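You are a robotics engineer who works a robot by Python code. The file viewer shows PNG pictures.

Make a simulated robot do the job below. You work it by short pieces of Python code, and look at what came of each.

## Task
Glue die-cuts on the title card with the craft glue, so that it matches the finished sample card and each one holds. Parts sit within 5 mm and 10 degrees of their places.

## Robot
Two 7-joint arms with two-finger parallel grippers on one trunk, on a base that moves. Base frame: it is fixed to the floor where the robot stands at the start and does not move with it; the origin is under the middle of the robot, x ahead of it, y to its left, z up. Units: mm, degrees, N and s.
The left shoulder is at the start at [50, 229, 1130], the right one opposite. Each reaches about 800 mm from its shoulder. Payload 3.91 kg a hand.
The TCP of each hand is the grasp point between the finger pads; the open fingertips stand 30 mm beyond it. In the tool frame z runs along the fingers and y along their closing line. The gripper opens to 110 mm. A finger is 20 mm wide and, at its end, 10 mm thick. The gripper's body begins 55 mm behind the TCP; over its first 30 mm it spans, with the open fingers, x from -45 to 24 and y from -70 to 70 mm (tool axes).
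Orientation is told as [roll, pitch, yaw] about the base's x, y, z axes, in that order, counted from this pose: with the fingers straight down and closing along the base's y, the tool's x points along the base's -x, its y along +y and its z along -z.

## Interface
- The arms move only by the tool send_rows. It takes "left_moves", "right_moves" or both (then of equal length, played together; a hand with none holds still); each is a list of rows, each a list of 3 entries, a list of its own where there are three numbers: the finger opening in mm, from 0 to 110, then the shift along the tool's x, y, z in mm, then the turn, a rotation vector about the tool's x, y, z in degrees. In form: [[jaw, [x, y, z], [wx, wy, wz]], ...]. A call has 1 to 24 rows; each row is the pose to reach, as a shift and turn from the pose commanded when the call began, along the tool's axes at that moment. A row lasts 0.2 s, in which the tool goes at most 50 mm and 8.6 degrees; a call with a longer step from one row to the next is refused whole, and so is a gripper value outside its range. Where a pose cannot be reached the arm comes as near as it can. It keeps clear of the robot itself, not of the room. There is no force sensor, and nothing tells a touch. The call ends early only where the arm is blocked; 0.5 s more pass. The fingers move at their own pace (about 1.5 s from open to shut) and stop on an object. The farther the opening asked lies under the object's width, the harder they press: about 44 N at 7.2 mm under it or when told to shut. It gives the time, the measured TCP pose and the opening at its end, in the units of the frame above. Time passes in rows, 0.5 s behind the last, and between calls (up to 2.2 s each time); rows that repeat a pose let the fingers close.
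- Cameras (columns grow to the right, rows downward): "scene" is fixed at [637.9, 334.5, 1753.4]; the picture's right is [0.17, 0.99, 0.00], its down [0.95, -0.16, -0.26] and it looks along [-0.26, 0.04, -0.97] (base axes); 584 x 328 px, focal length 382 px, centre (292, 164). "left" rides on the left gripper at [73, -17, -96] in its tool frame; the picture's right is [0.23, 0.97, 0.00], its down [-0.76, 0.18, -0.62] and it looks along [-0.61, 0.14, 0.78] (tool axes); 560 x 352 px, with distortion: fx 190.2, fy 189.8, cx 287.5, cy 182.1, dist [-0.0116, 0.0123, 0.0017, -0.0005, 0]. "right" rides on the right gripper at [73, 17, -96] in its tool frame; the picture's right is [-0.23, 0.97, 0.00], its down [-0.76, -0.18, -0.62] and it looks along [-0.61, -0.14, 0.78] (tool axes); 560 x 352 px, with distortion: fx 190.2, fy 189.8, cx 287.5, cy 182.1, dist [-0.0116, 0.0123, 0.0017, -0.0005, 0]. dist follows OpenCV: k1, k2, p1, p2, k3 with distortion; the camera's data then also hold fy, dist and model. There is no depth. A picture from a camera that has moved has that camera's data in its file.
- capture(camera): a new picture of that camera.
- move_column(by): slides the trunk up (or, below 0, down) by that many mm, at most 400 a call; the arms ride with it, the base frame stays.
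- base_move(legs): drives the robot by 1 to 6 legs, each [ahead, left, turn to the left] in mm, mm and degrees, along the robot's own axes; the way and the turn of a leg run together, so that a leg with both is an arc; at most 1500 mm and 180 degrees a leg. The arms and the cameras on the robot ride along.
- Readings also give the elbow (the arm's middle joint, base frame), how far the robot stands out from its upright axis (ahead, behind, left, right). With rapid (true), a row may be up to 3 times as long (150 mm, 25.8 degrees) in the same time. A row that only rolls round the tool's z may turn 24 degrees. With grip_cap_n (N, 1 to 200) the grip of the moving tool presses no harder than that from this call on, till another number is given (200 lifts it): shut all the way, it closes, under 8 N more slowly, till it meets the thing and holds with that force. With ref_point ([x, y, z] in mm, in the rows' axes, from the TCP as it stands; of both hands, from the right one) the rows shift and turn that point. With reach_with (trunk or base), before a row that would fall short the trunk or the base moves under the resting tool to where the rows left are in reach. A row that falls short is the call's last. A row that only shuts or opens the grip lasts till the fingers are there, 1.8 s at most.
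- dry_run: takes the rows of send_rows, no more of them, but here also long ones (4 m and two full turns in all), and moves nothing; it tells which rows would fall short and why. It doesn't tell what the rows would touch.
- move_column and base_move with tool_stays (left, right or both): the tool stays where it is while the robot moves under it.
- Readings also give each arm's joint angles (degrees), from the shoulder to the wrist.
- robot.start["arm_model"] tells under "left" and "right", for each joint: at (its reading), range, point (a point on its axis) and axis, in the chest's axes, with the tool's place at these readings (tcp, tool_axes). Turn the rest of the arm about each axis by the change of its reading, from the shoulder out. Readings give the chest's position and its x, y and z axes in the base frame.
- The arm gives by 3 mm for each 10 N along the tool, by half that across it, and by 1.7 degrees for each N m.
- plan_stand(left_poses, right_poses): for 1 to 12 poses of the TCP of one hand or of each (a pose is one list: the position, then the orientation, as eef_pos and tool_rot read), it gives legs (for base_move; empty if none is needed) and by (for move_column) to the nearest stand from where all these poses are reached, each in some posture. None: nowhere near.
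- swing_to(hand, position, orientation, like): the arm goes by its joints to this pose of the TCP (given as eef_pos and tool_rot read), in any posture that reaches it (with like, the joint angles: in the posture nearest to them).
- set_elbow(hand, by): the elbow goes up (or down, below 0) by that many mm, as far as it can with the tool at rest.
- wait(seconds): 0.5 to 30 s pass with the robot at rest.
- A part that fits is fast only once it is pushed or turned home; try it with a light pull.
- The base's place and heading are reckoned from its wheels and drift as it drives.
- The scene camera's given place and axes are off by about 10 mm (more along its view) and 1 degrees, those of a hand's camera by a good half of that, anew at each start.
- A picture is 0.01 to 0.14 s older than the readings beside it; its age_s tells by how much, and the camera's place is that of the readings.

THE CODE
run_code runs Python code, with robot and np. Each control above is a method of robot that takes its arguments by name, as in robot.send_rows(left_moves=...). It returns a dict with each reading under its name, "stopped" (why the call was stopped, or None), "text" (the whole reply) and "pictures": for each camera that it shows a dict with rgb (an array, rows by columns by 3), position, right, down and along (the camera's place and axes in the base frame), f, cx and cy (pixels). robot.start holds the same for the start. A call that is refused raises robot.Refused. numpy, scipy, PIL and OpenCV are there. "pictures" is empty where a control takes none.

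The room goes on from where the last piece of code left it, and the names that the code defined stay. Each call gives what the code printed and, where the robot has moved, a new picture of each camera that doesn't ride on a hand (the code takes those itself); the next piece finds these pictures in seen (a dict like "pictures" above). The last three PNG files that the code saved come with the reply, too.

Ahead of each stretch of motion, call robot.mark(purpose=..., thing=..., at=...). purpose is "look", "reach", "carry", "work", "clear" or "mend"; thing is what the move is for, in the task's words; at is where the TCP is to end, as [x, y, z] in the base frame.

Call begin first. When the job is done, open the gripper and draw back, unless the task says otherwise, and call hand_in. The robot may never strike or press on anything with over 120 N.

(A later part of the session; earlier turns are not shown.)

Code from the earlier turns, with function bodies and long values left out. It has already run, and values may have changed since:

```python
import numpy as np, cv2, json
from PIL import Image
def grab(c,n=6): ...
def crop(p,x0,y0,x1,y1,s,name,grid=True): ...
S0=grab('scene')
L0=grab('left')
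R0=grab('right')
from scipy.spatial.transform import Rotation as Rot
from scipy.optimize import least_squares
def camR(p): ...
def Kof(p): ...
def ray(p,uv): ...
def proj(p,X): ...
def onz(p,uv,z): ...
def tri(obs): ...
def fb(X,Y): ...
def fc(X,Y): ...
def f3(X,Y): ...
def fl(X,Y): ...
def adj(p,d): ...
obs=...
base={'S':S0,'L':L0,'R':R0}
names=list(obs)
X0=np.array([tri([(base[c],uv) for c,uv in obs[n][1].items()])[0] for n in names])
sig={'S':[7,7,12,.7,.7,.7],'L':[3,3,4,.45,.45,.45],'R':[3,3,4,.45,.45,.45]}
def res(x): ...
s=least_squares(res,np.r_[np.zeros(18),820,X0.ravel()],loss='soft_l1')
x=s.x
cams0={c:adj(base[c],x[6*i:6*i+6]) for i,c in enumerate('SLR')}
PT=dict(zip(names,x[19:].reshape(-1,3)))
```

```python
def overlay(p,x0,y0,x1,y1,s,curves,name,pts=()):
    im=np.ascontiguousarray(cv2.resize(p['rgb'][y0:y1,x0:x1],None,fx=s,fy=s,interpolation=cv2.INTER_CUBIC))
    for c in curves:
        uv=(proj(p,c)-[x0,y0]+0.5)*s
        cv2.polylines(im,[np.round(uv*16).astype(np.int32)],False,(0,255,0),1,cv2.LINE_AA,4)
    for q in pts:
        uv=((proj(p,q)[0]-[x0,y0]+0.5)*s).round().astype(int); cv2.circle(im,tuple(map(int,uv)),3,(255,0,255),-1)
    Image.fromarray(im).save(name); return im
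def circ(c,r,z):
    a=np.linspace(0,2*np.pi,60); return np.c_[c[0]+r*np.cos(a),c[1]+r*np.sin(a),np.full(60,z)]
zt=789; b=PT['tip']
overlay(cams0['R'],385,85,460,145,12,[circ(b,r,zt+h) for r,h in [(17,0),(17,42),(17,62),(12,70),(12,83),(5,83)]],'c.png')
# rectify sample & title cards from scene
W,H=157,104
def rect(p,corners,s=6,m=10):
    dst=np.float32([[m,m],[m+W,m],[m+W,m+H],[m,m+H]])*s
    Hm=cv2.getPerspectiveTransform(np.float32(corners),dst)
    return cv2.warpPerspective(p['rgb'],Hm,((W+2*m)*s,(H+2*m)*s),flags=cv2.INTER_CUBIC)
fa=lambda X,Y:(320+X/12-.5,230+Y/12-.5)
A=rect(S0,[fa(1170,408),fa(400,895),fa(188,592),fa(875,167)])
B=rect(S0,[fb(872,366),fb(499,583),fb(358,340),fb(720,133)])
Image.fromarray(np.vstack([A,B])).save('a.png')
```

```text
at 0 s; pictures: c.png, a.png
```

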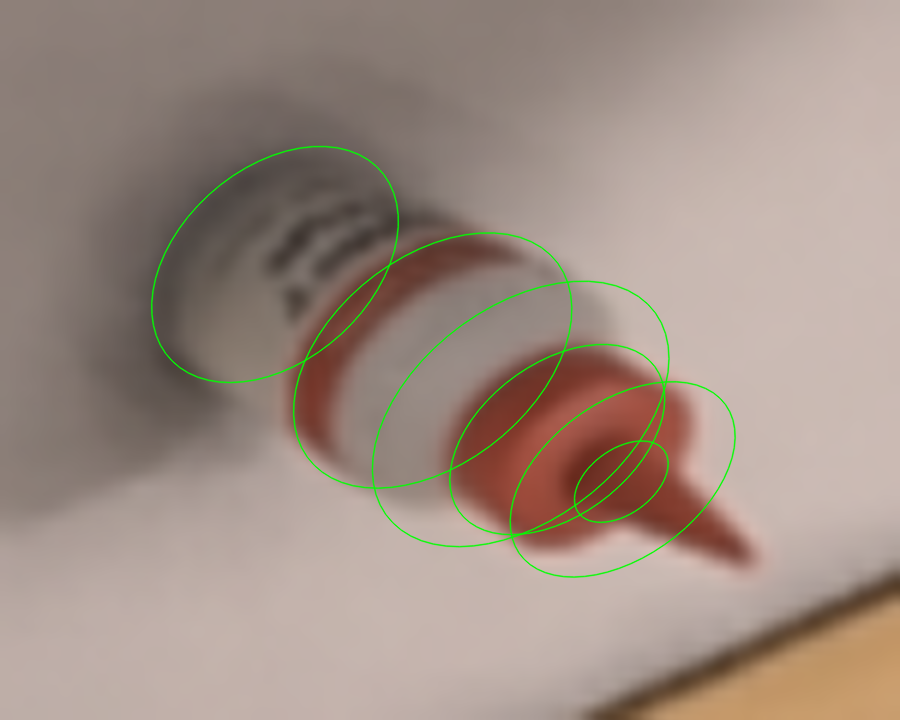

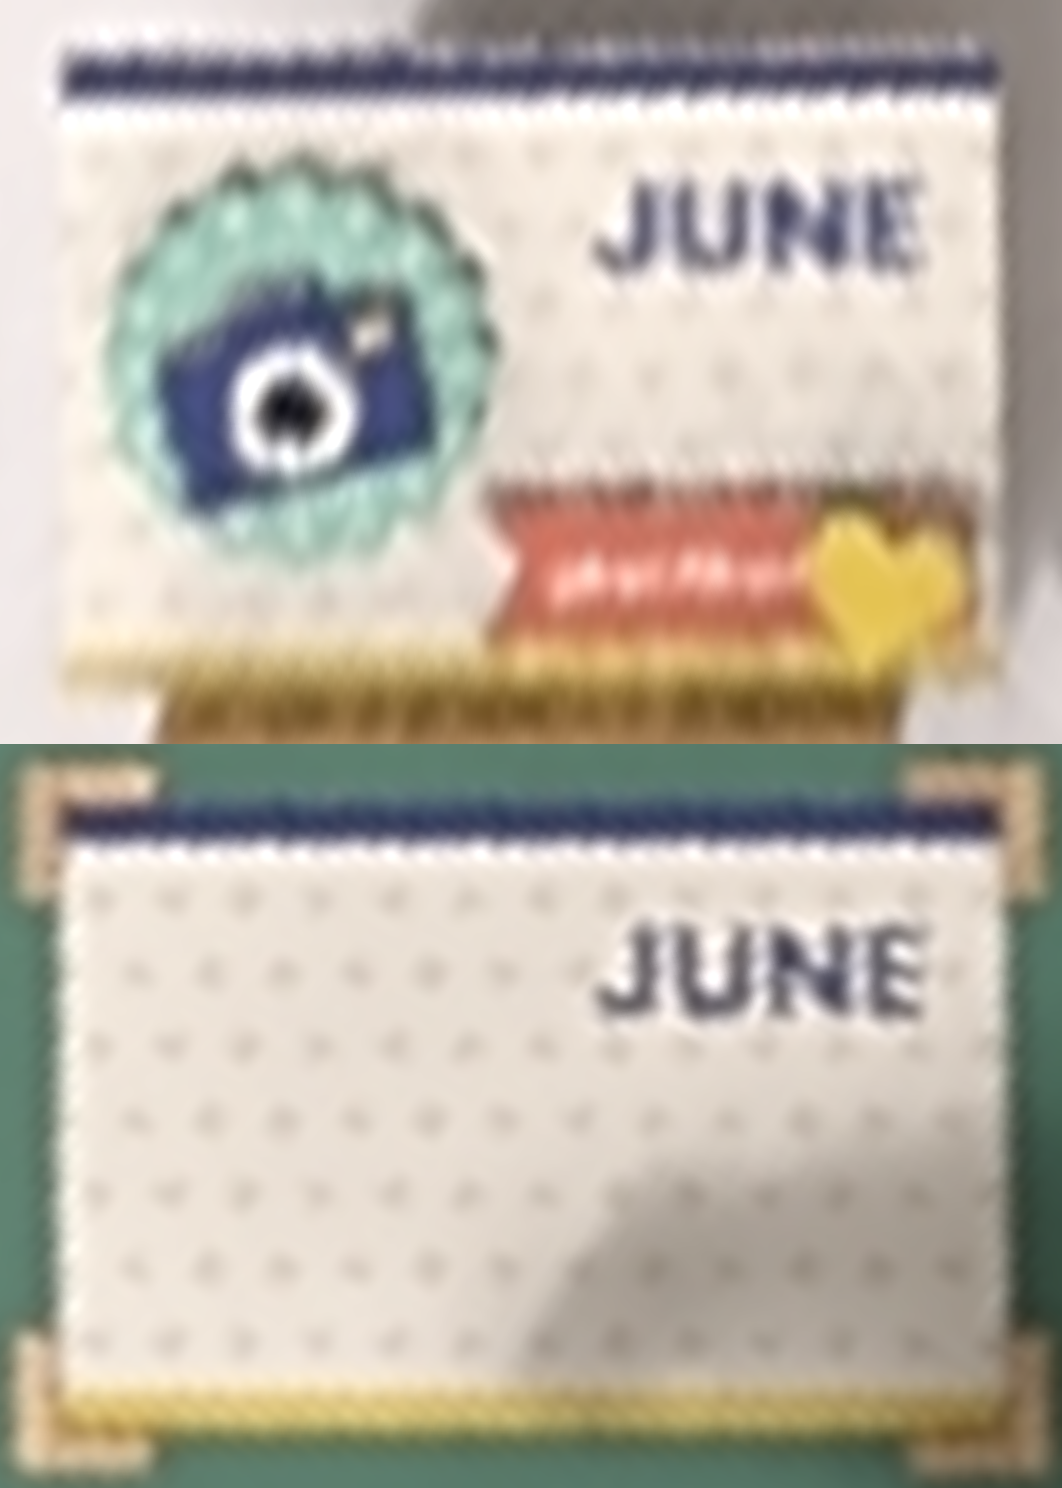

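```python
AM=robot.start['arm_model']
def fk(side,q,full=False):
    m=AM[side]; R=np.eye(3); t=np.zeros(3); pts=[];axs=[]
    for i in range(7):
        a=np.array(m['axis'][i]);a=a/np.linalg.norm(a); p=np.array(m['point'][i])
        pts.append(R@p+t); axs.append(R@a)
        Ri=Rot.from_rotvec(a*np.radians(q[i]-m['at'][i])).as_matrix()
        t=R@(p-Ri@p)+t; R=R@Ri
    P=R@np.array(m['tcp'])+t; Rt=R@np.array(m['tool_axes']).T
    return (P,Rt,np.array(pts),np.array(axs)) if full else (P,Rt)
R00=np.diag([-1.,1,-1])
def rpy2R(rpy): return Rot.from_euler('xyz',rpy,degrees=True).as_matrix()@R00
def R2rpy(R): return Rot.from_matrix(R@R00.T).as_euler('xyz',degrees=True)
def Rz(a): return Rot.from_euler('z',a,degrees=True).as_matrix()
def side_R(yaw,pitch,roll):
    # tool z at heading yaw, pitched down; roll 0 = camera up
    z=np.array([np.cos(np.radians(pitch)),0,-np.sin(np.radians(pitch))]); x=np.array([np.sin(np.radians(pitch)),0,np.cos(np.radians(pitch))])
    return Rz(yaw)@np.c_[x,np.cross(z,x),z]@Rz(roll)
def ikstep(side,q,P,R,it=30):
    q=np.array(q,float); rg=np.array(AM[side]['range'])
    for _ in range(it):
        p,r,pts,axs=fk(side,q,True)
        e=np.r_[(P-p)/300,Rot.from_matrix(R@r.T).as_rotvec()]
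        J=np.vstack([np.cross(axs,p-pts).T/300,axs.T])
        dq=J.T@np.linalg.solve(J@J.T+1e-3*np.eye(6),e)
        q=np.clip(q+np.degrees(dq),rg[:,0],rg[:,1])
    return q,np.linalg.norm(e[:3])*300,np.degrees(np.linalg.norm(e[3:]))
def allik(side,P,R,n=40):
    rg=np.array(AM[side]['range']); out=[]; rng=np.random.default_rng(0)
    for i in range(n):
        q,e1,e2=ikstep(side,rng.uniform(rg[:,0],rg[:,1]),P,R,60)
        if e1<1 and e2<0.5: out.append(q)
    return out
print('feet',onz(cams0['S'],[f3(530,470),f3(700,442)],20))
u0,v0=130,90
ch=np.array([u0,v0,1130.])
for yaw in (20,45,70):
    for nm,P,R in [('grasp',np.array([534,26,832.]),side_R(yaw,15,0)),('glue',np.array([550,270,880.]),side_R(yaw,20,180))]:
        sols=allik('right',P-ch,R,25)
        print(yaw,nm)
        for q in sorted(sols,key=lambda q:q[0])[::2]: print('   ',q.round(0),fk('right',q,True)[2][3].round(0))
```

```text
feet [[  92.7 -124.7   20. ]
 [  92.6  142.2   20. ]]
20 grasp
    [-28. -23.  -9. 123.  26. -33. 127.] [ -68. -105. -259.]
    [ -20.    5.  -25.  123.  -12.  -28. -172.] [ -39. -248. -297.]
    [   6.   35.  -57.  123.  -40.  -48. -113.] [  90. -392. -262.]
    [  72.   31. -130.  123.  149.   83.  117.] [ 307. -375.  -96.]
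    [  86.   16. -147.  123.  -22.  -92.  -45.] [ 349. -305.  -37.]
20 glue
    [ -0. -23. -51.  95. -50. -50.  34.] [  61.  -94. -279.]
    [  74.  -11. -112.   95.    1.  -85.  107.] [ 337. -153.  -90.]
    [  90.  -19. -125.   95. -164.   82.  -55.] [ 337. -111.  -10.]
    [  95.  -23. -129.   95. -159.   80.  -49.] [329. -94.  13.]
45 grasp
    [-17. -23.   7. 121.  49. -67. 108.] [ -13. -110. -280.]
    [ -17.  -23.    7.  121. -131.   67.  -72.] [ -13. -110. -280.]
    [  -0.   38.  -39.  121.   21.  -19. -172.] [  65. -409. -253.]
    [   1.   39.  -41.  121. -164.   19.   14.] [  72. -416. -247.]
    [ 35.  53. -82. 121. 140.  26.  89.] [ 169. -463. -166.]
45 glue
    [ -3. -23. -37. 102.  -2. -45. -19.] [  52.  -97. -281.]
70 grasp
    [ -4.  -7.   7. 110.  66. -84. 108.] [  50. -193. -309.]
    [   0.  -23.   20.  110. -126.   98.  -81.] [  69. -114. -288.]
    [ 37.  54. -75. 110. 144. -12.  84.] [ 175. -468. -154.]
    [  52.   55.  -94.  110. -164.  -11.   37.] [ 204. -471. -120.]
    [  52.   55.  -94.  110. -164.  -11.   37.] [ 204. -471. -120.]
    [  65.   53. -109.  110.   50.   15. -172.] [ 228. -466.  -92.]
    [  65.   53. -109.  110.   50.   15. -172.] [ 228. -466.  -92.]
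70 glue
    [  6. -23. -26.  97.  33. -63. -51.] [  96. -100. -279.]
    [   6.  -23.  -26.   97. -147.   63.  129.] [  96. -100. -279.]
    [ 10. -15. -32.  97.  36. -58. -42.] [ 120. -138. -289.]
    [ 39.  10. -67.  97.  39. -33.   1.] [ 249. -263. -236.]
    [  43.   11.  -72.   97. -143.   30. -172.] [ 264. -271. -222.]
    [  62.   14.  -93.   97. -164.   21. -131.] [ 319. -283. -146.]
    [  62.   14.  -93.   97. -164.   21. -131.] [ 319. -283. -146.]
at 0 s; pictures: none, as the robot has not moved
```

```python
robot.mark(purpose='reach',thing='craft glue',at=[502,271,1039])
r=robot.base_move(legs=[[137,87,21]])
print(r['text'])
ST=r
S1=grab('scene',3); L1=grab('left',3); R1=grab('right',3)
for n,p in (('a',L1),('b',R1)):
    Image.fromarray(cv2.resize(p['rgb'],None,fx=3,fy=3,interpolation=cv2.INTER_CUBIC)).save(n+'.png')
```

```text
t: 1.9
left_eef_pos: [272.3, 594.6, 1126.3]
left_tool_rot: [0.0, 0.0, 20.4]
left_opening: 109.9
left_joint angles: [12.4, 115.6, 7.3, 113.4, 121.4, -97.4, 24.4]
left_elbow: [-25.0, 598.1, 1268.9]
right_eef_pos: [500.6, 265.3, 1038.3]
right_tool_rot: [0.0, 0.1, 20.3]
right_opening: 110.0
right_joint angles: [126.9, 7.8, -116.2, 92.7, -52.3, 72.1, -109.9]
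right_elbow: [486.7, -23.7, 1307.4]
trunk travel left (down, up): [-350.0, 153.0]
robot x, y, heading: [112.3, 108.4, 20.3]
stands out: [461.0, 295.0, 579.0, 315.0]
chest position: [115.1, 108.6, 1130.1]
chest axes: [[0.9377, 0.3474, 0.0002], [-0.3474, 0.9377, 0.0001], [-0.0001, -0.0002, 1.0]]
at 2 s; pictures: scene, a.png, b.png
```

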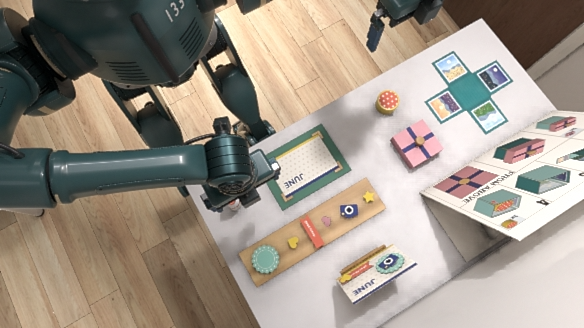

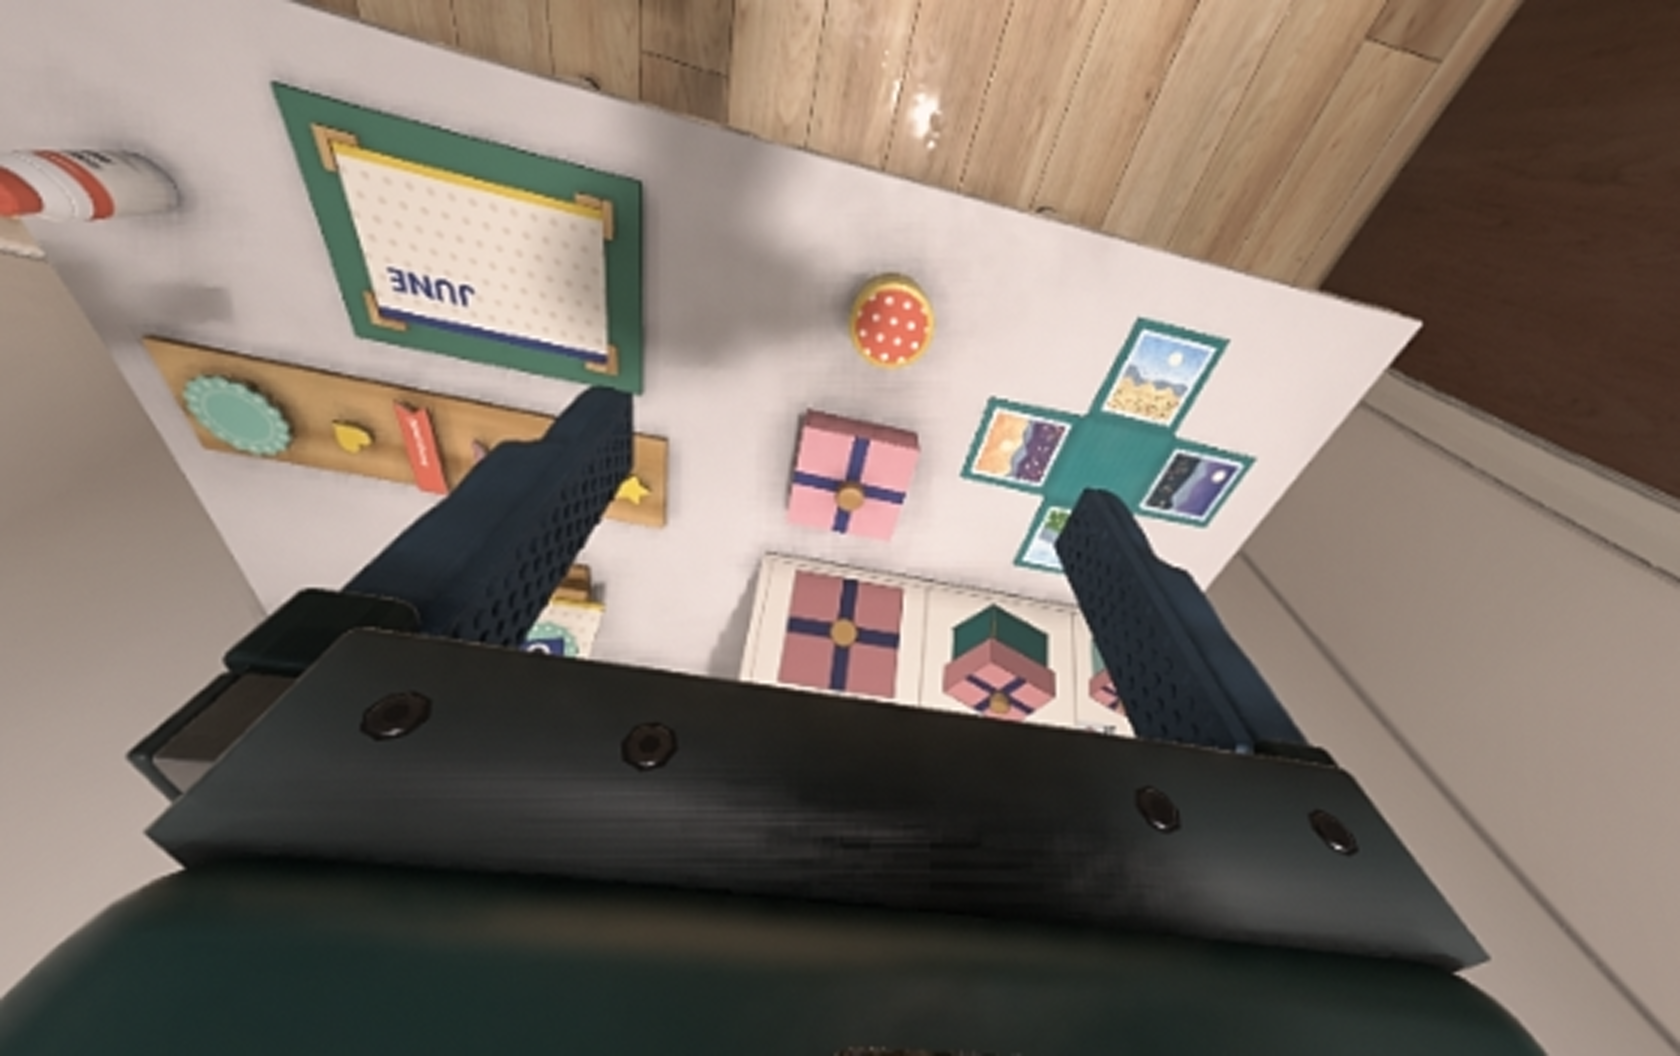

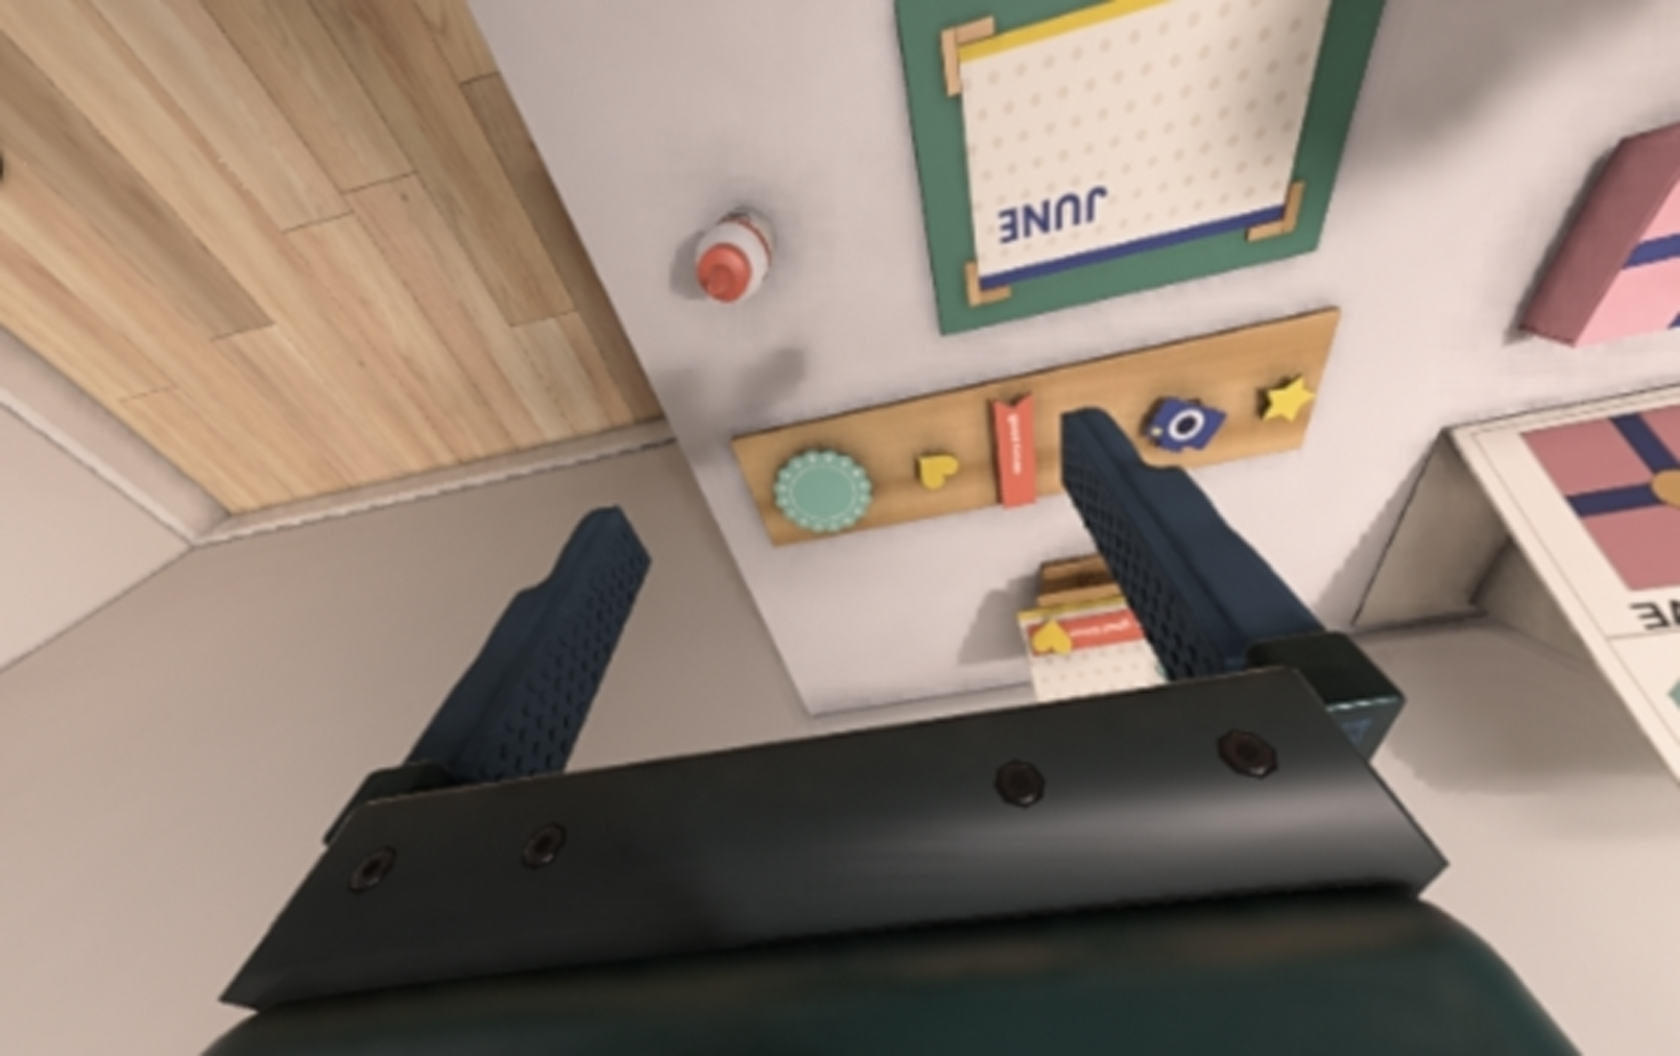

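```python
from scipy import ndimage as ndi
PITCH=12.0; CW,CH=152.4,101.6
DOTS=np.array([(-CW/2+6+12*i+(6 if j%2 else 0), CH/2-15.4-12*j) for j in range(7) for i in range(12)])
DOTS=np.array([d for d in DOTS if not (d[0]>4 and 12<d[1]<33)])
def sample_img(p,X):
    sh=X.shape[:-1]; uv=proj(p,X.reshape(-1,3)).reshape(*sh,2).astype(np.float32)
    return cv2.remap(p['rgbf'].astype(np.float32),uv[...,0],uv[...,1],cv2.INTER_CUBIC,borderValue=0)
def ortho(p,O,ea,eb,a0,a1,b0,b1,s):
    a=a0+(np.arange(int((a1-a0)*s))+.5)/s; b=b1-(np.arange(int((b1-b0)*s))+.5)/s
    A,B=np.meshgrid(a,b); return sample_img(p,O+A[...,None]*ea+B[...,None]*eb)
def save(im,n): Image.fromarray(np.clip(im,0,255).astype(np.uint8)).save(n)
def find_dots(p,Hm,dots=None,rad=3.5,dbg=None):
    # Hm: function card(a,b)->pixel
    dots=DOTS if dots is None else dots
    s=4; g=np.arange(-6*s,6*s+1)/s; A,B=np.meshgrid(g,g); out=[]; img=p['rgbf'].astype(np.float32); h,w=img.shape[:2]
    rr=np.hypot(A,B); ring=(rr>4)&(rr<=6)
    for d in dots:
        c=np.array(d,float); ok=True
        for it in range(4):
            uv=Hm(np.c_[(c[0]+A).ravel(),(c[1]+B).ravel()]).reshape(*A.shape,2).astype(np.float32)
            if uv[...,0].min()<1 or uv[...,1].min()<1 or uv[...,0].max()>w-2 or uv[...,1].max()>h-2: ok=False;break
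            pt=cv2.remap(img,uv[...,0],uv[...,1],cv2.INTER_CUBIC).mean(2)
            M=np.c_[np.ones(ring.sum()),A[ring],B[ring]]; co=np.linalg.lstsq(M,pt[ring],rcond=None)[0]
            bg=co[0]+co[1]*A+co[2]*B; dd=(bg-pt)/np.maximum(bg,1)
            dk=ndi.gaussian_filter(dd,s*0.7)
            if it==0:
                k=np.argmax(np.where(rr<rad,dk,-9)); c=c+[A.ravel()[k],B.ravel()[k]]
            else:
                mx=dk[rr<1.5].max(); wgt=np.clip(dk-0.35*mx,0,None)*(rr<3.5)
                if wgt.sum()<=0: ok=False;break
                c=c+[(wgt*A).sum()/wgt.sum(),(wgt*B).sum()/wgt.sum()]
        if ok and co[0]>90 and 0.025<mx<0.2 and dd[ring].std()<0.3*mx and np.linalg.norm(c-d)<rad:
            out.append((np.array(d),Hm(c[None])[0]))
    return out
def Hfrom(p,ab,uv):
    n=ray(p,uv)@camR(p).T; n=n[:,:2]/n[:,2:]
    Hh,_=cv2.findHomography(np.array(ab,float),n,0)
    def f(q):
        m=np.c_[q,np.ones(len(q))]@Hh.T; m=m/m[:,2:]
        return proj(p,p['position']+m@camR(p)*100)
    return f
CORN=np.array([[-CW/2,CH/2],[CW/2,CH/2],[CW/2,-CH/2],[-CW/2,-CH/2]])
def dots2(p,Hm):
    o=find_dots(p,Hm); 
    for k in range(2):
        Hm=Hfrom(p,[a for a,b in o],[b for a,b in o]); o=find_dots(p,Hm,rad=2.5 if k==0 else 1.5)
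    e=Hm(np.array([a for a,b in o]))-np.array([b for a,b in o]); print(len(o),'rms',round(float(e.std()),3)); return o,Hm
VIEWS={}
def addview(n,p,cam,ep,o=None): VIEWS[n]=dict(p=p,cam=cam,ep=ep,dots=o or [],sd=[])
ims=[]
for n,p,cam,ep,ab,uv in [
 ('S0',S0,'S',0,CORN,[fb(872,366),fb(499,583),fb(358,340),fb(720,133)]),
 ('L0',L0,'L',0,CORN,[fl(1080,418),fl(707,466),fl(638,215),fl(1061,154)]),
 ('L1',L1,'L',1,CORN,[f3(607,364),f3(381,318),f3(332,143),f3(603,210)]),
 ('R1',R1,'R',1,[CORN[0],CORN[1],CORN[2],[9,17]],[f3(1282,221),f3(981,290),f3(960,45),f3(1107,193)])]:
    if n=='R1':
        uv=list(uv[:3])+[tuple(proj(adj(R1,x[12:18]),PT['cardNL'])[0]+np.array(uv[2])-proj(adj(R1,x[12:18]),PT['cardNR'])[0])]; ab=CORN
    o,Hm=dots2(p,Hfrom(p,ab,uv)); addview(n,p,cam,ep,o)
    s=4; A,B=np.meshgrid(np.arange(-85*s,85*s)/s,-np.arange(-60*s,60*s)/s)
    uv=Hm(np.c_[A.ravel(),B.ravel()]).reshape(*A.shape,2).astype(np.float32)
    im=cv2.remap(p['rgb'],uv[...,0],uv[...,1],cv2.INTER_CUBIC)
    for a,b in o: cv2.circle(im,(int((a[0]+85)*s),int((60-a[1])*s)),2,(255,0,0),-1)
    cv2.polylines(im,[np.int32(np.c_[(CORN[:,0]+85)*s,(60-CORN[:,1])*s])],True,(255,0,255),1)
    ims.append(im)
save(np.vstack([np.hstack(ims[:2]),np.hstack(ims[2:])]),'a.png')
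crop(R1,215,55,455,240,6,'b.png'); crop(L1,0,15,240,225,6,'c.png')
```

```text
68 rms 0.071
66 rms 0.061
67 rms 0.049
60 rms 0.043
at 2 s; pictures: a.png, b.png, c.png
```

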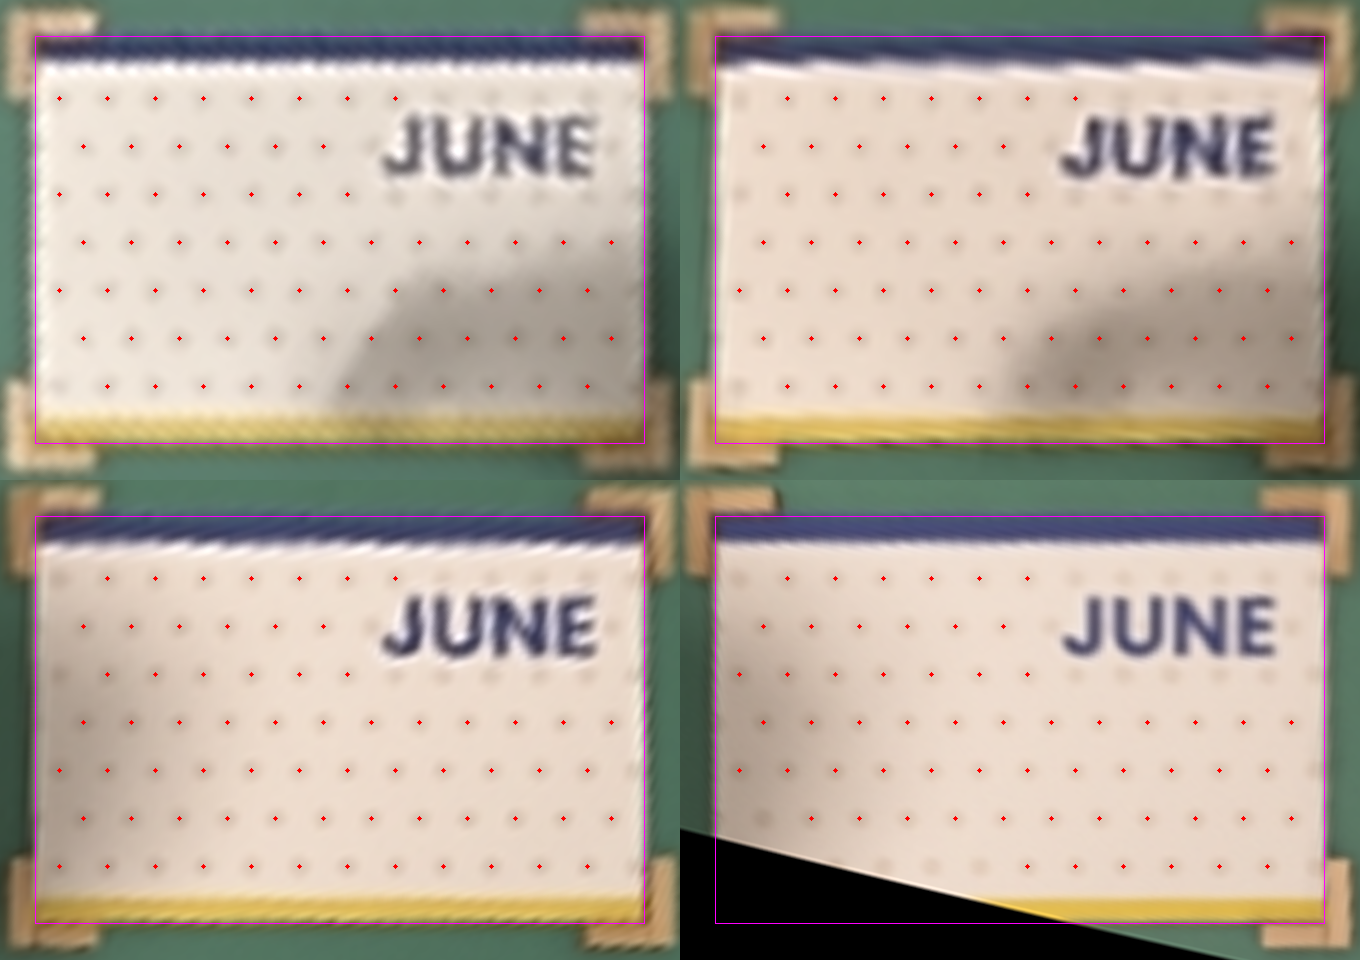

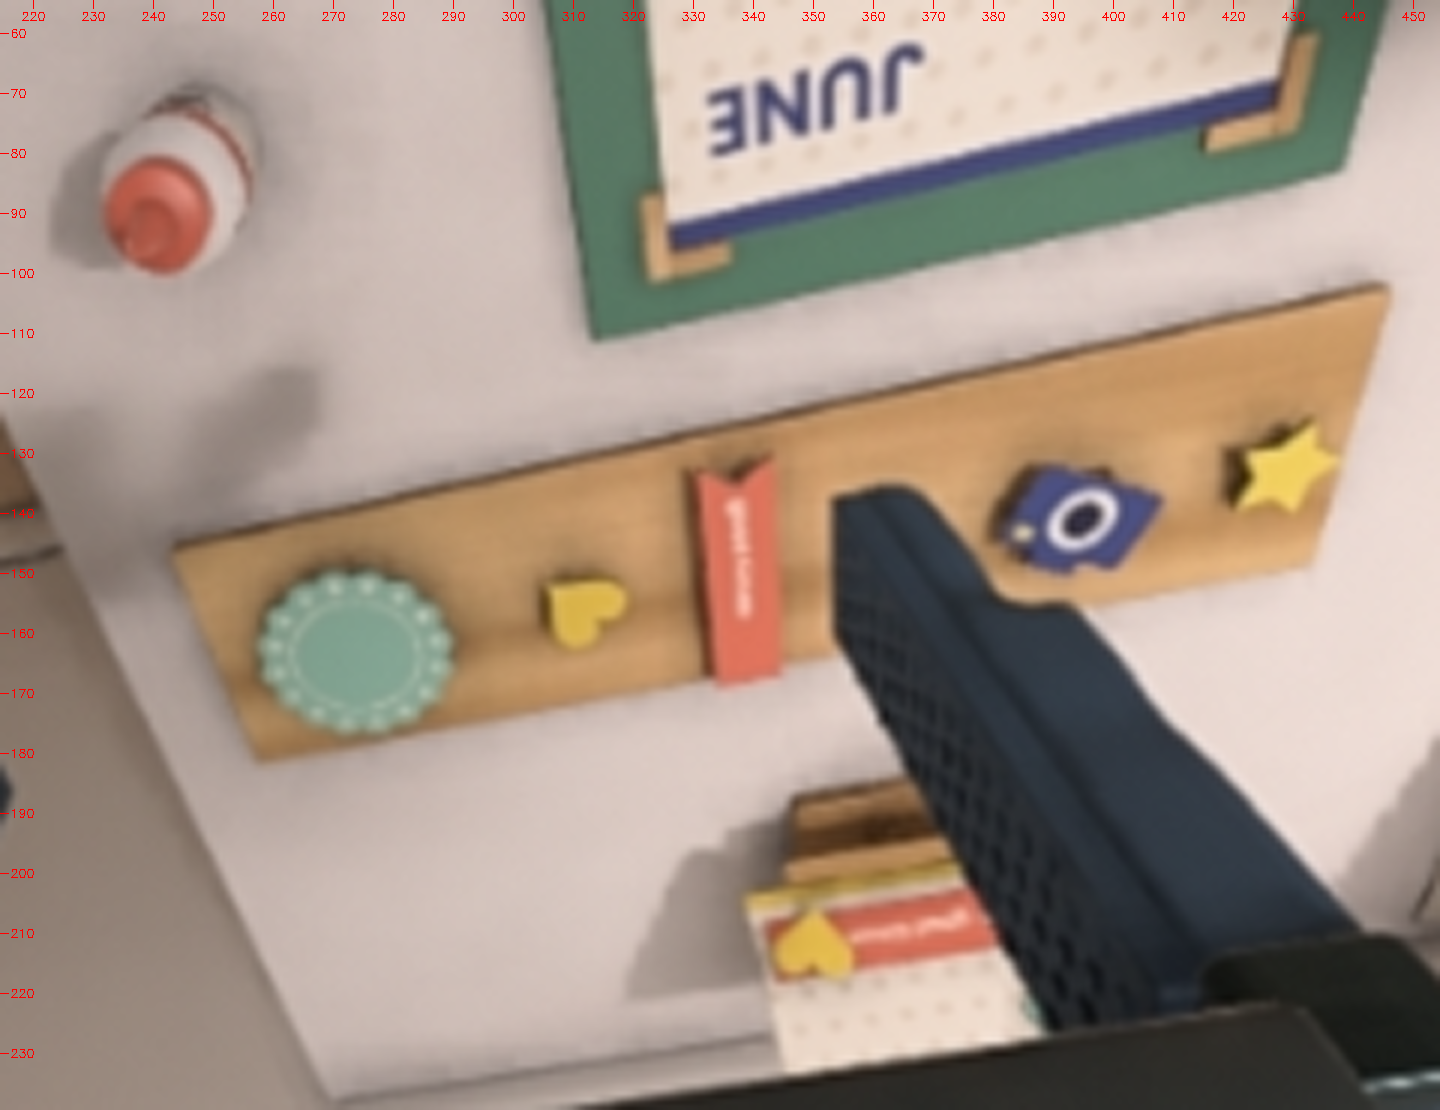

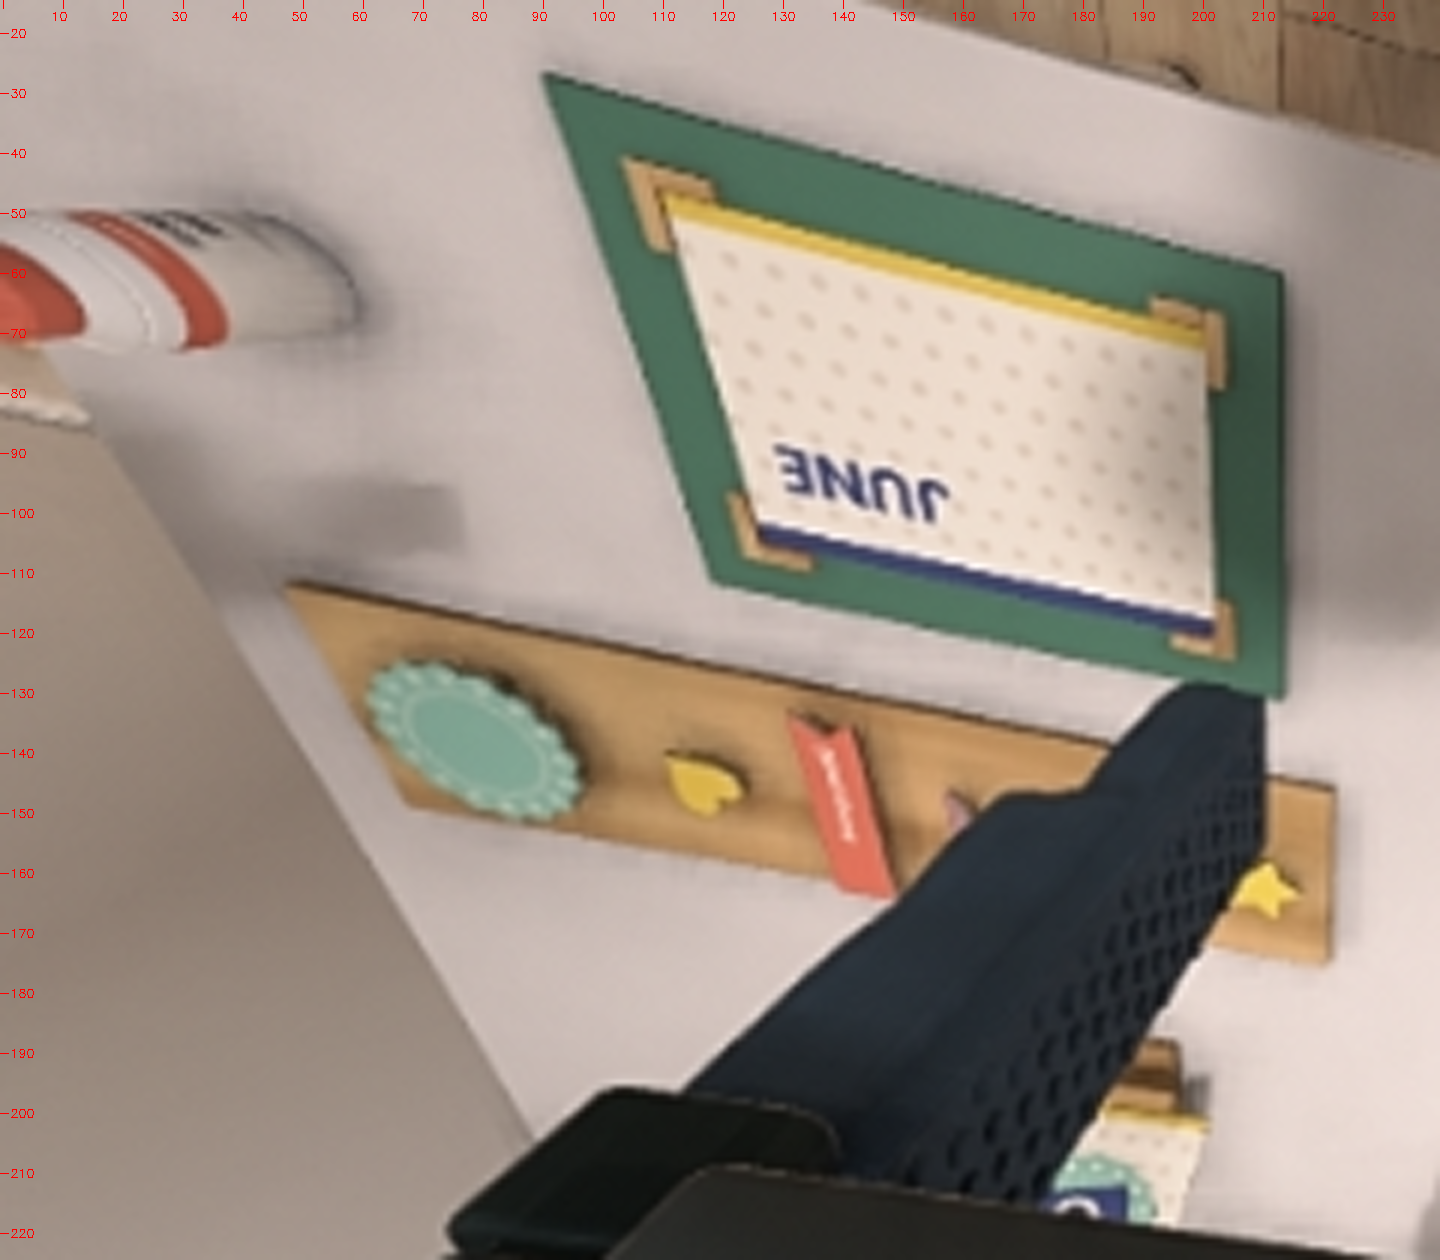

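```python
addview('R0',R0,'R',0)
TIE={}
for n,(h,o) in obs.items():
    if n.startswith('card'): continue
    TIE[n]=[h,{c+'0':uv for c,uv in o.items()}]
fr1=lambda X,Y:(215+X/6-.5,55+Y/6-.5); fl1=lambda X,Y:(X/6-.5,15+Y/6-.5)
def tie(n,view,uv,h=None):
    TIE.setdefault(n,[h,{}])[1][view]=uv
for n,uv in dict(matFR=(593,342),matFL=(1343,170),trayNL=(1390,286),trayFL=(1312,565),trayFR=(259,762),doily=(356,652),cam=(1082,519),star=(1284,468),ban1=(697,474),ban2=(773,458),ban3=(717,686),ban4=(779,677),tip=(128,243),sBR=(744,897)).items(): tie(n,'R1',fr1(*uv))
for n,uv in dict(matNR=(541,73),matFR=(712,581),matNL=(1283,272),matFL=(1285,698),trayNL=(1336,789),trayFL=(1331,965),trayFR=(410,806),doily=(474,741),ban1=(788,716),ban2=(851,727),ban3=(842,891),ban4=(895,898),sBL=(1209,1116)).items(): tie(n,'L1',fl1(*uv))
for n,uv in dict(x1=(1229,340),x2=(1139,318),x3=(991,398),x4=(960,477),x5=(1014,565)).items(): tie(n,'L1',f3(*uv))
tie('tabNL','S0',f3(1446,54),0); tie('tabNL','L1',f3(1423,322))
SIG={'S':[7,7,12,.7,.7,.7],'L':[3,3,4,.5,.5,.5],'R':[3,3,4,.5,.5,.5]}
G=dict(he={'S':x[:6].copy(),'L':x[6:12].copy(),'R':x[12:18].copy()},odo=np.zeros(3),zt=790.,card=np.array([417.5,396.7,794,21.,1.0]),samp=np.array([700,505,873,21,60.]),vn={},X={})
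def vcam(v,g=None,name=None):
    g=g or G
    d=g['he'][v['cam']]+(g['vn'].get(name,0) if name else 0)
    q=adj(v['p'],d)
    if v['ep']==0 and v['cam']!='S':
        R=Rz(g['odo'][2]); q['position']=R@q['position']+[g['odo'][0],g['odo'][1],0]
        for k in('right','down','along'): q[k]=R@q[k]
    return q
def C(n): return vcam(VIEWS[n],G,n)
def cardfr(c): return c[:3],Rz(c[3])@[0,-1,0],Rz(c[3])@[1,0,0]
def sampfr(c):
    t=np.radians(c[4]); return c[:3],Rz(c[3])@[0,-1,0],Rz(c[3])@[np.cos(t),0,np.sin(t)]
EXTRA=[]
def BA(verbose=True):
    global G
    vn=[n for n,v in VIEWS.items() if v['cam']!='S']; tn=list(TIE)
    for n in tn:
        if n not in G['X']:
            o=TIE[n][1]; G['X'][n]=tri([(C(v),np.array(uv)) for v,uv in o.items()])[0]
    def pack(g): return np.r_[g['he']['S'],g['he']['L'],g['he']['R'],g['odo'],g['zt'],g['card'],g['samp'],np.ravel([g['vn'].get(n,np.zeros(6)) for n in vn]),np.ravel([g['X'][n] for n in tn])]
    def unp(x):
        k=32+6*len(vn)
        return dict(he={'S':x[:6],'L':x[6:12],'R':x[12:18]},odo=x[18:21],zt=x[21],card=x[22:27],samp=x[27:32],vn=dict(zip(vn,x[32:k].reshape(-1,6))),X=dict(zip(tn,x[k:].reshape(-1,3))))
    s0=G['samp'].copy()
    def res(x,det=False):
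        g=unp(x); r=[g['he'][c]/SIG[c] for c in 'SLR']+[g['odo']/[8,8,1],(g['samp']-s0)/30]
        r+=[g['vn'][n]/[.3,.3,.3,.06,.06,.06] for n in vn]
        O,ea,eb=cardfr(g['card']); Os,sa,sb=sampfr(g['samp']); k=g['card'][4]; D={}
        r.append([(g['card'][2]-g['zt']-4)/2])
        for n,v in VIEWS.items():
            c=vcam(v,g,n)
            if v['dots']:
                ab=np.array([a for a,b in v['dots']])*k; e=proj(c,O+ab[:,:1]*ea+ab[:,1:]*eb)-np.array([b for a,b in v['dots']]); r.append(e.ravel()/0.15); D[n]=round(float(np.sqrt((e**2).mean())),2)
            if v['sd']:
                ab=np.array([a for a,b in v['sd']])*k; e=proj(c,Os+ab[:,:1]*sa+ab[:,1:]*sb)-np.array([b for a,b in v['sd']]); r.append(e.ravel()/0.2); D[n+'s']=round(float(np.sqrt((e**2).mean())),2)
            ts=[t for t in tn if n in TIE[t][1]]
            if ts:
                e=proj(c,[g['X'][t] for t in ts])-np.array([TIE[t][1][n] for t in ts]); r.append(e.ravel()/0.4); D[n+'t']=round(float(np.sqrt((e**2).mean())),2)
        r.append([(g['X'][t][2]-g['zt']-TIE[t][0])/1. for t in tn if TIE[t][0] is not None])
        for f in EXTRA: r.append(np.ravel(f(g)))
        return D if det else np.concatenate(r)
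    s=least_squares(res,pack(G),loss='soft_l1',x_scale='jac',max_nfev=25)
    G=unp(s.x); cov=np.linalg.pinv(s.jac.T@s.jac); sd=unp(np.sqrt(np.diag(cov)))
    if verbose:
        print('cost',round(s.cost,1),res(s.x,True))
        for c in 'SLR': print(c,np.round(G['he'][c],2).tolist(),'+-',np.round(sd['he'][c],2).tolist())
        print('odo',G['odo'],'zt',round(G['zt'],1),'card',np.round(G['card'],3).tolist(),'+-',np.round(sd['card'],3).tolist(),'samp',G['samp'])
    return sd
sd=BA()
for n in TIE: print(n,G['X'][n],Rz(-21)@G['X'][n])
```

```text
cost 88.3 {'S0': 0.07, 'S0t': 0.39, 'L0': 0.07, 'L0t': 0.46, 'L1': 0.05, 'L1t': 0.23, 'R1': 0.05, 'R1t': 0.43, 'R0t': 0.23}
S [-6.53, 11.62, 8.88, 1.19, 0.03, -0.26] +- [4.34, 5.82, 7.32, 0.29, 0.22, 0.32]
L [-0.4, 2.57, -2.44, -0.8, -0.17, -0.0] +- [2.84, 3.07, 3.22, 0.13, 0.22, 0.26]
R [-0.54, -1.82, 0.64, 0.02, -1.2, -0.03] +- [2.78, 2.94, 3.35, 0.16, 0.24, 0.26]
odo [ 1.9 -2.9 -0.5] zt 795.3 card [422.565, 389.997, 801.777, 20.6, 1.019] +- [3.225, 2.365, 5.218, 0.329, 0.011] samp [700. 505. 873.  21.  60.]
matNR [391.  269.2 797.9] [461.4 111.2 797.9]
matFR [527.1 320.7 797.8] [607.1 110.5 797.8]
matNL [318.8 459.4 797.3] [462.2 314.7 797.3]
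matFL [455.1 511.  797.8] [608.  313.9 797.8]
tabNR [417.3  90.2 794.3] [422.  -65.3 794.3]
trayNL [480.5 542.2 799.3] [642.9 334.  799.3]
trayFL [565.5 574.  801. ] [733.6 333.2 801. ]
trayFR [694.1 231.6 800.9] [731.  -32.5 800.9]
doily [632.1 262.2 814.6] [684.1  18.3 814.6]
cam [554.9 480.3 814.2] [690.2 249.5 814.2]
star [531.7 534.7 812.4] [688.  308.6 812.4]
ban1 [556.6 357.6 813.2] [647.8 134.4 813.2]
ban2 [548.6 378.4 813.8] [647.8 156.6 813.8]
ban3 [631.7 386.4 812.4] [728.2 134.3 812.4]
ban4 [623.5 406.2 813.6] [727.7 155.8 813.6]
tip [491.2 208.9 902.1] [533.5  19.  902.1]
x1 [172.8 859.2 796.2] [469.2 740.2 796.2]
x2 [200.1 789.2 795.7] [469.6 665.1 795.7]
x3 [306.4 740.1 795.9] [551.3 581.2 795.9]
x4 [375.6 766.3 796.3] [625.3 580.8 796.3]
x5 [423.6 874.8 796.4] [709.  664.8 796.4]
x6 [397.2 943.6 796.7] [709.  738.6 796.7]
sBR [707.3 413.5 835.6] [808.5 132.6 835.6]
sBL [651.9 559.3 835.3] [809.  288.6 835.3]
sTR [754.5 430.2 925.7] [858.6 131.2 925.7]
tabNL [ 87.7 965.4 795. ] [427.9 869.9 795. ]
at 2 s; pictures: none, as the robot has not moved
```

```python
from scipy.spatial.transform import Slerp
TY=20.6
def T2B(u,v,z): return Rz(TY)@np.array([u,v,z],float)
def B2T(P): return Rz(-TY)@np.array(P,float)
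def down_R(yaw): return rpy2R([0,0,TY+yaw])
def meas(side,st=None):
    st=st or ST; return np.array(st[side+'_eef_pos'],float),rpy2R(st[side+'_tool_rot'])
CMD={s:meas(s) for s in('left','right')}; JAW={'left':110,'right':110}
def dense(side,wps,blend=True):
    # wps: list of (P,R); returns dense smooth path
    Ps=[CMD[side][0]]+[np.array(w[0],float) for w in wps]; Rs=[CMD[side][1]]+[w[1] for w in wps]
    L=[max(np.linalg.norm(Ps[i+1]-Ps[i])/50,np.degrees(Rot.from_matrix(Rs[i].T@Rs[i+1]).magnitude())/8.6,1e-3) for i in range(len(wps))]
    t=np.r_[0,np.cumsum(L)]; sl=Slerp(t,Rot.from_matrix(Rs))
    if blend and len(wps)>1:
        from scipy.interpolate import PchipInterpolator
        f=PchipInterpolator(t,np.array(Ps))
    else: f=lambda s:np.array([np.interp(s,t,np.array(Ps)[:,k]) for k in range(3)]).T
    return t[-1],f,sl
def ease(n,a=0.2):
    s=np.linspace(0,1,1001); v=np.minimum(1,np.minimum(s,1-s)/a+0.25); c=np.r_[0,np.cumsum((v[1:]+v[:-1])/2)]; c/=c[-1]
    return np.interp(np.arange(1,n+1)/n,s,c)
def plan(side,wps,n=None,jaw=None,blend=True,a=0.2):
    T,f,sl=dense(side,wps,blend); m=n or max(2,int(np.ceil(T)))
    while True:
        s=np.clip(ease(m,a)*T,0,T); P=f(s); R=sl(s).as_matrix()
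        PP=np.vstack([CMD[side][0],P]); RR=Rot.from_matrix(np.concatenate([CMD[side][1][None],R]))
        if np.linalg.norm(np.diff(PP,axis=0),axis=1).max()<49 and np.degrees((RR[:-1].inv()*RR[1:]).magnitude()).max()<8.5: break
        m+=1
    j=JAW[side] if jaw is None else jaw
    return [(j,P[i],R[i]) for i in range(m)]
def torows(side,poses):
    P0,R0_=CMD[side]
    return [[float(j),(R0_.T@(P-P0)).round(3).tolist(),np.degrees(Rot.from_matrix(R0_.T@R).as_rotvec()).round(3).tolist()] for j,P,R in poses]
def dry(side,poses):
    rows=torows(side,poses)
    if len(rows)>24: rows=[rows[i] for i in np.linspace(0,len(rows)-1,24).round().astype(int)]
    r=robot.dry_run(**{side+'_moves':rows}); print(r['text']); return r
def status(sides=('left','right')):
    for s in sides:
        P,R=meas(s); print(s,'T',B2T(P).round(1),'err(T)',B2T(P-CMD[s][0]).round(1),'rot err',np.degrees(Rot.from_matrix(R@CMD[s][1].T).as_rotvec()).round(1),'jaw',ST[s+'_opening'],'q',ST[s+'_joint angles'],'elbow',B2T(ST[s+'_elbow']).round(0))
    print('t',ST['t'],'chest z',ST['chest position'][2],'stopped',ST['stopped'])
def run(left=None,right=None,quiet=False,**kw):
    global ST
    pl={k:list(v) for k,v in(('left',left),('right',right)) if v}
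    n=max(len(v) for v in pl.values())
    for k in pl: pl[k]+= [pl[k][-1]]*(n-len(pl[k]))
    for i in range(0,n,24):
        r=robot.send_rows(**{k+'_moves':torows(k,v[i:i+24]) for k,v in pl.items()},**kw); ST=r
        for k,v in pl.items():
            j,P,R=v[i:i+24][-1]; CMD[k]=(np.array(P),R); JAW[k]=j
        if r['stopped']: print('STOPPED',r['text']); break
    if not quiet: status(pl.keys())
    return r
def simq(side,poses):
    q=np.array(ST[side+'_joint angles']); ch=np.array(ST['chest position']); A=np.array(ST['chest axes'])
    for i,(j,P,R) in enumerate(poses):
        q,e1,e2=ikstep(side,q,A@(P-ch),A@R)
        if i%4==3 or i==len(poses)-1: print(i,q.round(0),round(e1,1),round(e2,1))
# gripper block geometry from the scene picture
p=C('S0'); Pl=np.array(robot.start['left_eef_pos']); Pl=Rz(G['odo'][2])@Pl+[G['odo'][0],G['odo'][1],0]
for uv in [(304,58.5),(305,69.5)]:
    v=ray(p,uv)[0]; t=(Pl[0]+45-p['position'][0])/v[0]; print('block',p['position']+t*v-Pl)
print('tips',proj(p,[Pl+[0,-60,-30],Pl+[0,60,-30],Pl+[10,-60,-30],Pl+[10,60,-30]]))
GY=50; GP=17
Rg=side_R(TY+GY,GP,0); bot=np.r_[G['X']['tip'][:2],G['zt']]
Pg=bot+[0,0,32]-12*Rg[:,2]
Ppre=Pg-95*Rg[:,2]+[0,0,15]
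pr=plan('right',[(Ppre,Rg)]); print(len(pr),B2T(Ppre)); simq('right',pr); dry('right',pr)
pl_=plan('left',[(T2B(700,205,1060),down_R(0))]); simq('left',pl_); dry('left',pl_)
```

```text
block [ 45.   -2.  108.3]
block [45.   0.6 73.8]
tips [[266.4  79.9]
 [330.3  69.5]
 [267.3  84.8]
 [331.4  74.4]]
19 [467.5 -55.7 873.6]
3 [ 124.   20. -119.  104.  -50.   57.  -96.] 0.0 0.0
7 [ 121.   36. -128.  120.  -52.   32.  -79.] 0.0 0.0
11 [ 120.   47. -145.  132.  -58.   -0.  -65.] 0.0 0.0
15 [  97.   62. -144.  138.  -55.  -25.  -69.] 0.0 0.0
18 [  83.   65. -140.  138.  -62.  -38.  -61.] 0.0 0.0
every row is in reach
3 [-23. 138.  29. 104. 131. -78.  32.] 0.0 0.0
7 [-66. 147.  74.  76. 111. -91.  45.] 33.5 4.6
8 [-66. 147.  75.  71. 111. -91.  44.] 65.5 8.4
left hand would fall short: row 8, 9 (row 8: joint 1, 2 at its end (1 is at the shoulder); short by 25.0 mm and 0.0 degrees; another posture of the arm reaches the last pose; with reach_with the robot looks for a place from which the rows are in reach)
at 2 s; pictures: scene
```

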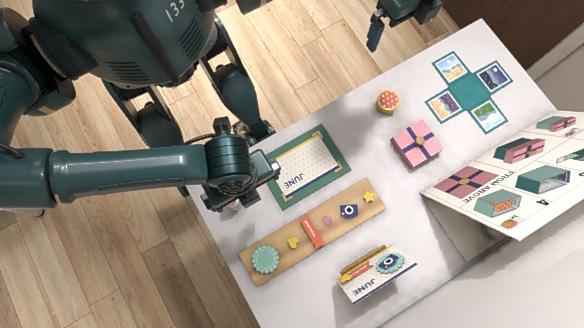

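```python
ch=np.array(ST['chest position']); A_=np.array(ST['chest axes'])
def show(side,P,R,n=40):
    sols=allik(side,A_@(P-ch),A_@R,n)
    for q in sorted(sols,key=lambda q:q[0])[::2]: print('   ',q.round(0),B2T(A_.T@fk(side,q,True)[2][3]+ch).round(0))
for nm,P,R in [('look',T2B(700,205,1060),down_R(0)),('doily',T2B(684,18,845),down_R(0)),('place',T2B(540,255,835),down_R(0)),('placeban',T2B(505,180,835),down_R(-90))]:
    print(nm); show('left',P,R)
```

```text
look
    [  88.   21.  -61.   70.   77. -115.   45.] [ 493.  385. 1127.]
    [  88.   21.  -61.   70.   77. -115.   45.] [ 493.  385. 1127.]
    [  88.   21.  -61.   70.   77. -115.   45.] [ 493.  385. 1127.]
    [ 126.   16. -133.   69.  134.  -78.   35.] [ 448.  363. 1298.]
doily
    [  51.  -23.  -18.   52.    1. -107.   29.] [429. 162. 968.]
    [  63.   -8.  -55.   52. -135.   99. -132.] [ 473.  229. 1001.]
    [  68.   -5.  -67.   52. -123.   95. -129.] [ 484.  242. 1021.]
    [ 73.  -4. -77.  52.  68. -90.  54.] [ 492.  249. 1042.]
    [ 101.  -13. -140.   52.  136.  -60.   47.] [ 493.  205. 1172.]
place
    [ -66.  144.   38.  115.  -86.   49. -111.] [ 441.  460. 1221.]
    [ 52.  48. -65. 115.  66. -96.  61.] [ 378.  507. 1001.]
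    [  73.   51.  -90.  115. -105.   83. -114.] [ 400.  517. 1069.]
    [ 117.   32. -146.  115.   97.  -45.   69.] [ 444.  445. 1237.]
    [ 117.   32. -147.  115.   98.  -44.   68.] [ 444.  443. 1239.]
placeban
    [  35.   28.  -49.  119.   50. -115.  -26.] [371. 423. 910.]
    [  35.   28.  -49.  119. -130.  115.  154.] [371. 423. 910.]
    [  36.   28.  -49.  119. -130.  115.  154.] [371. 423. 910.]
    [ 60.  39. -77. 119.  66. -95. -13.] [ 420.  468. 1007.]
at 2 s; pictures: none, as the robot has not moved
```

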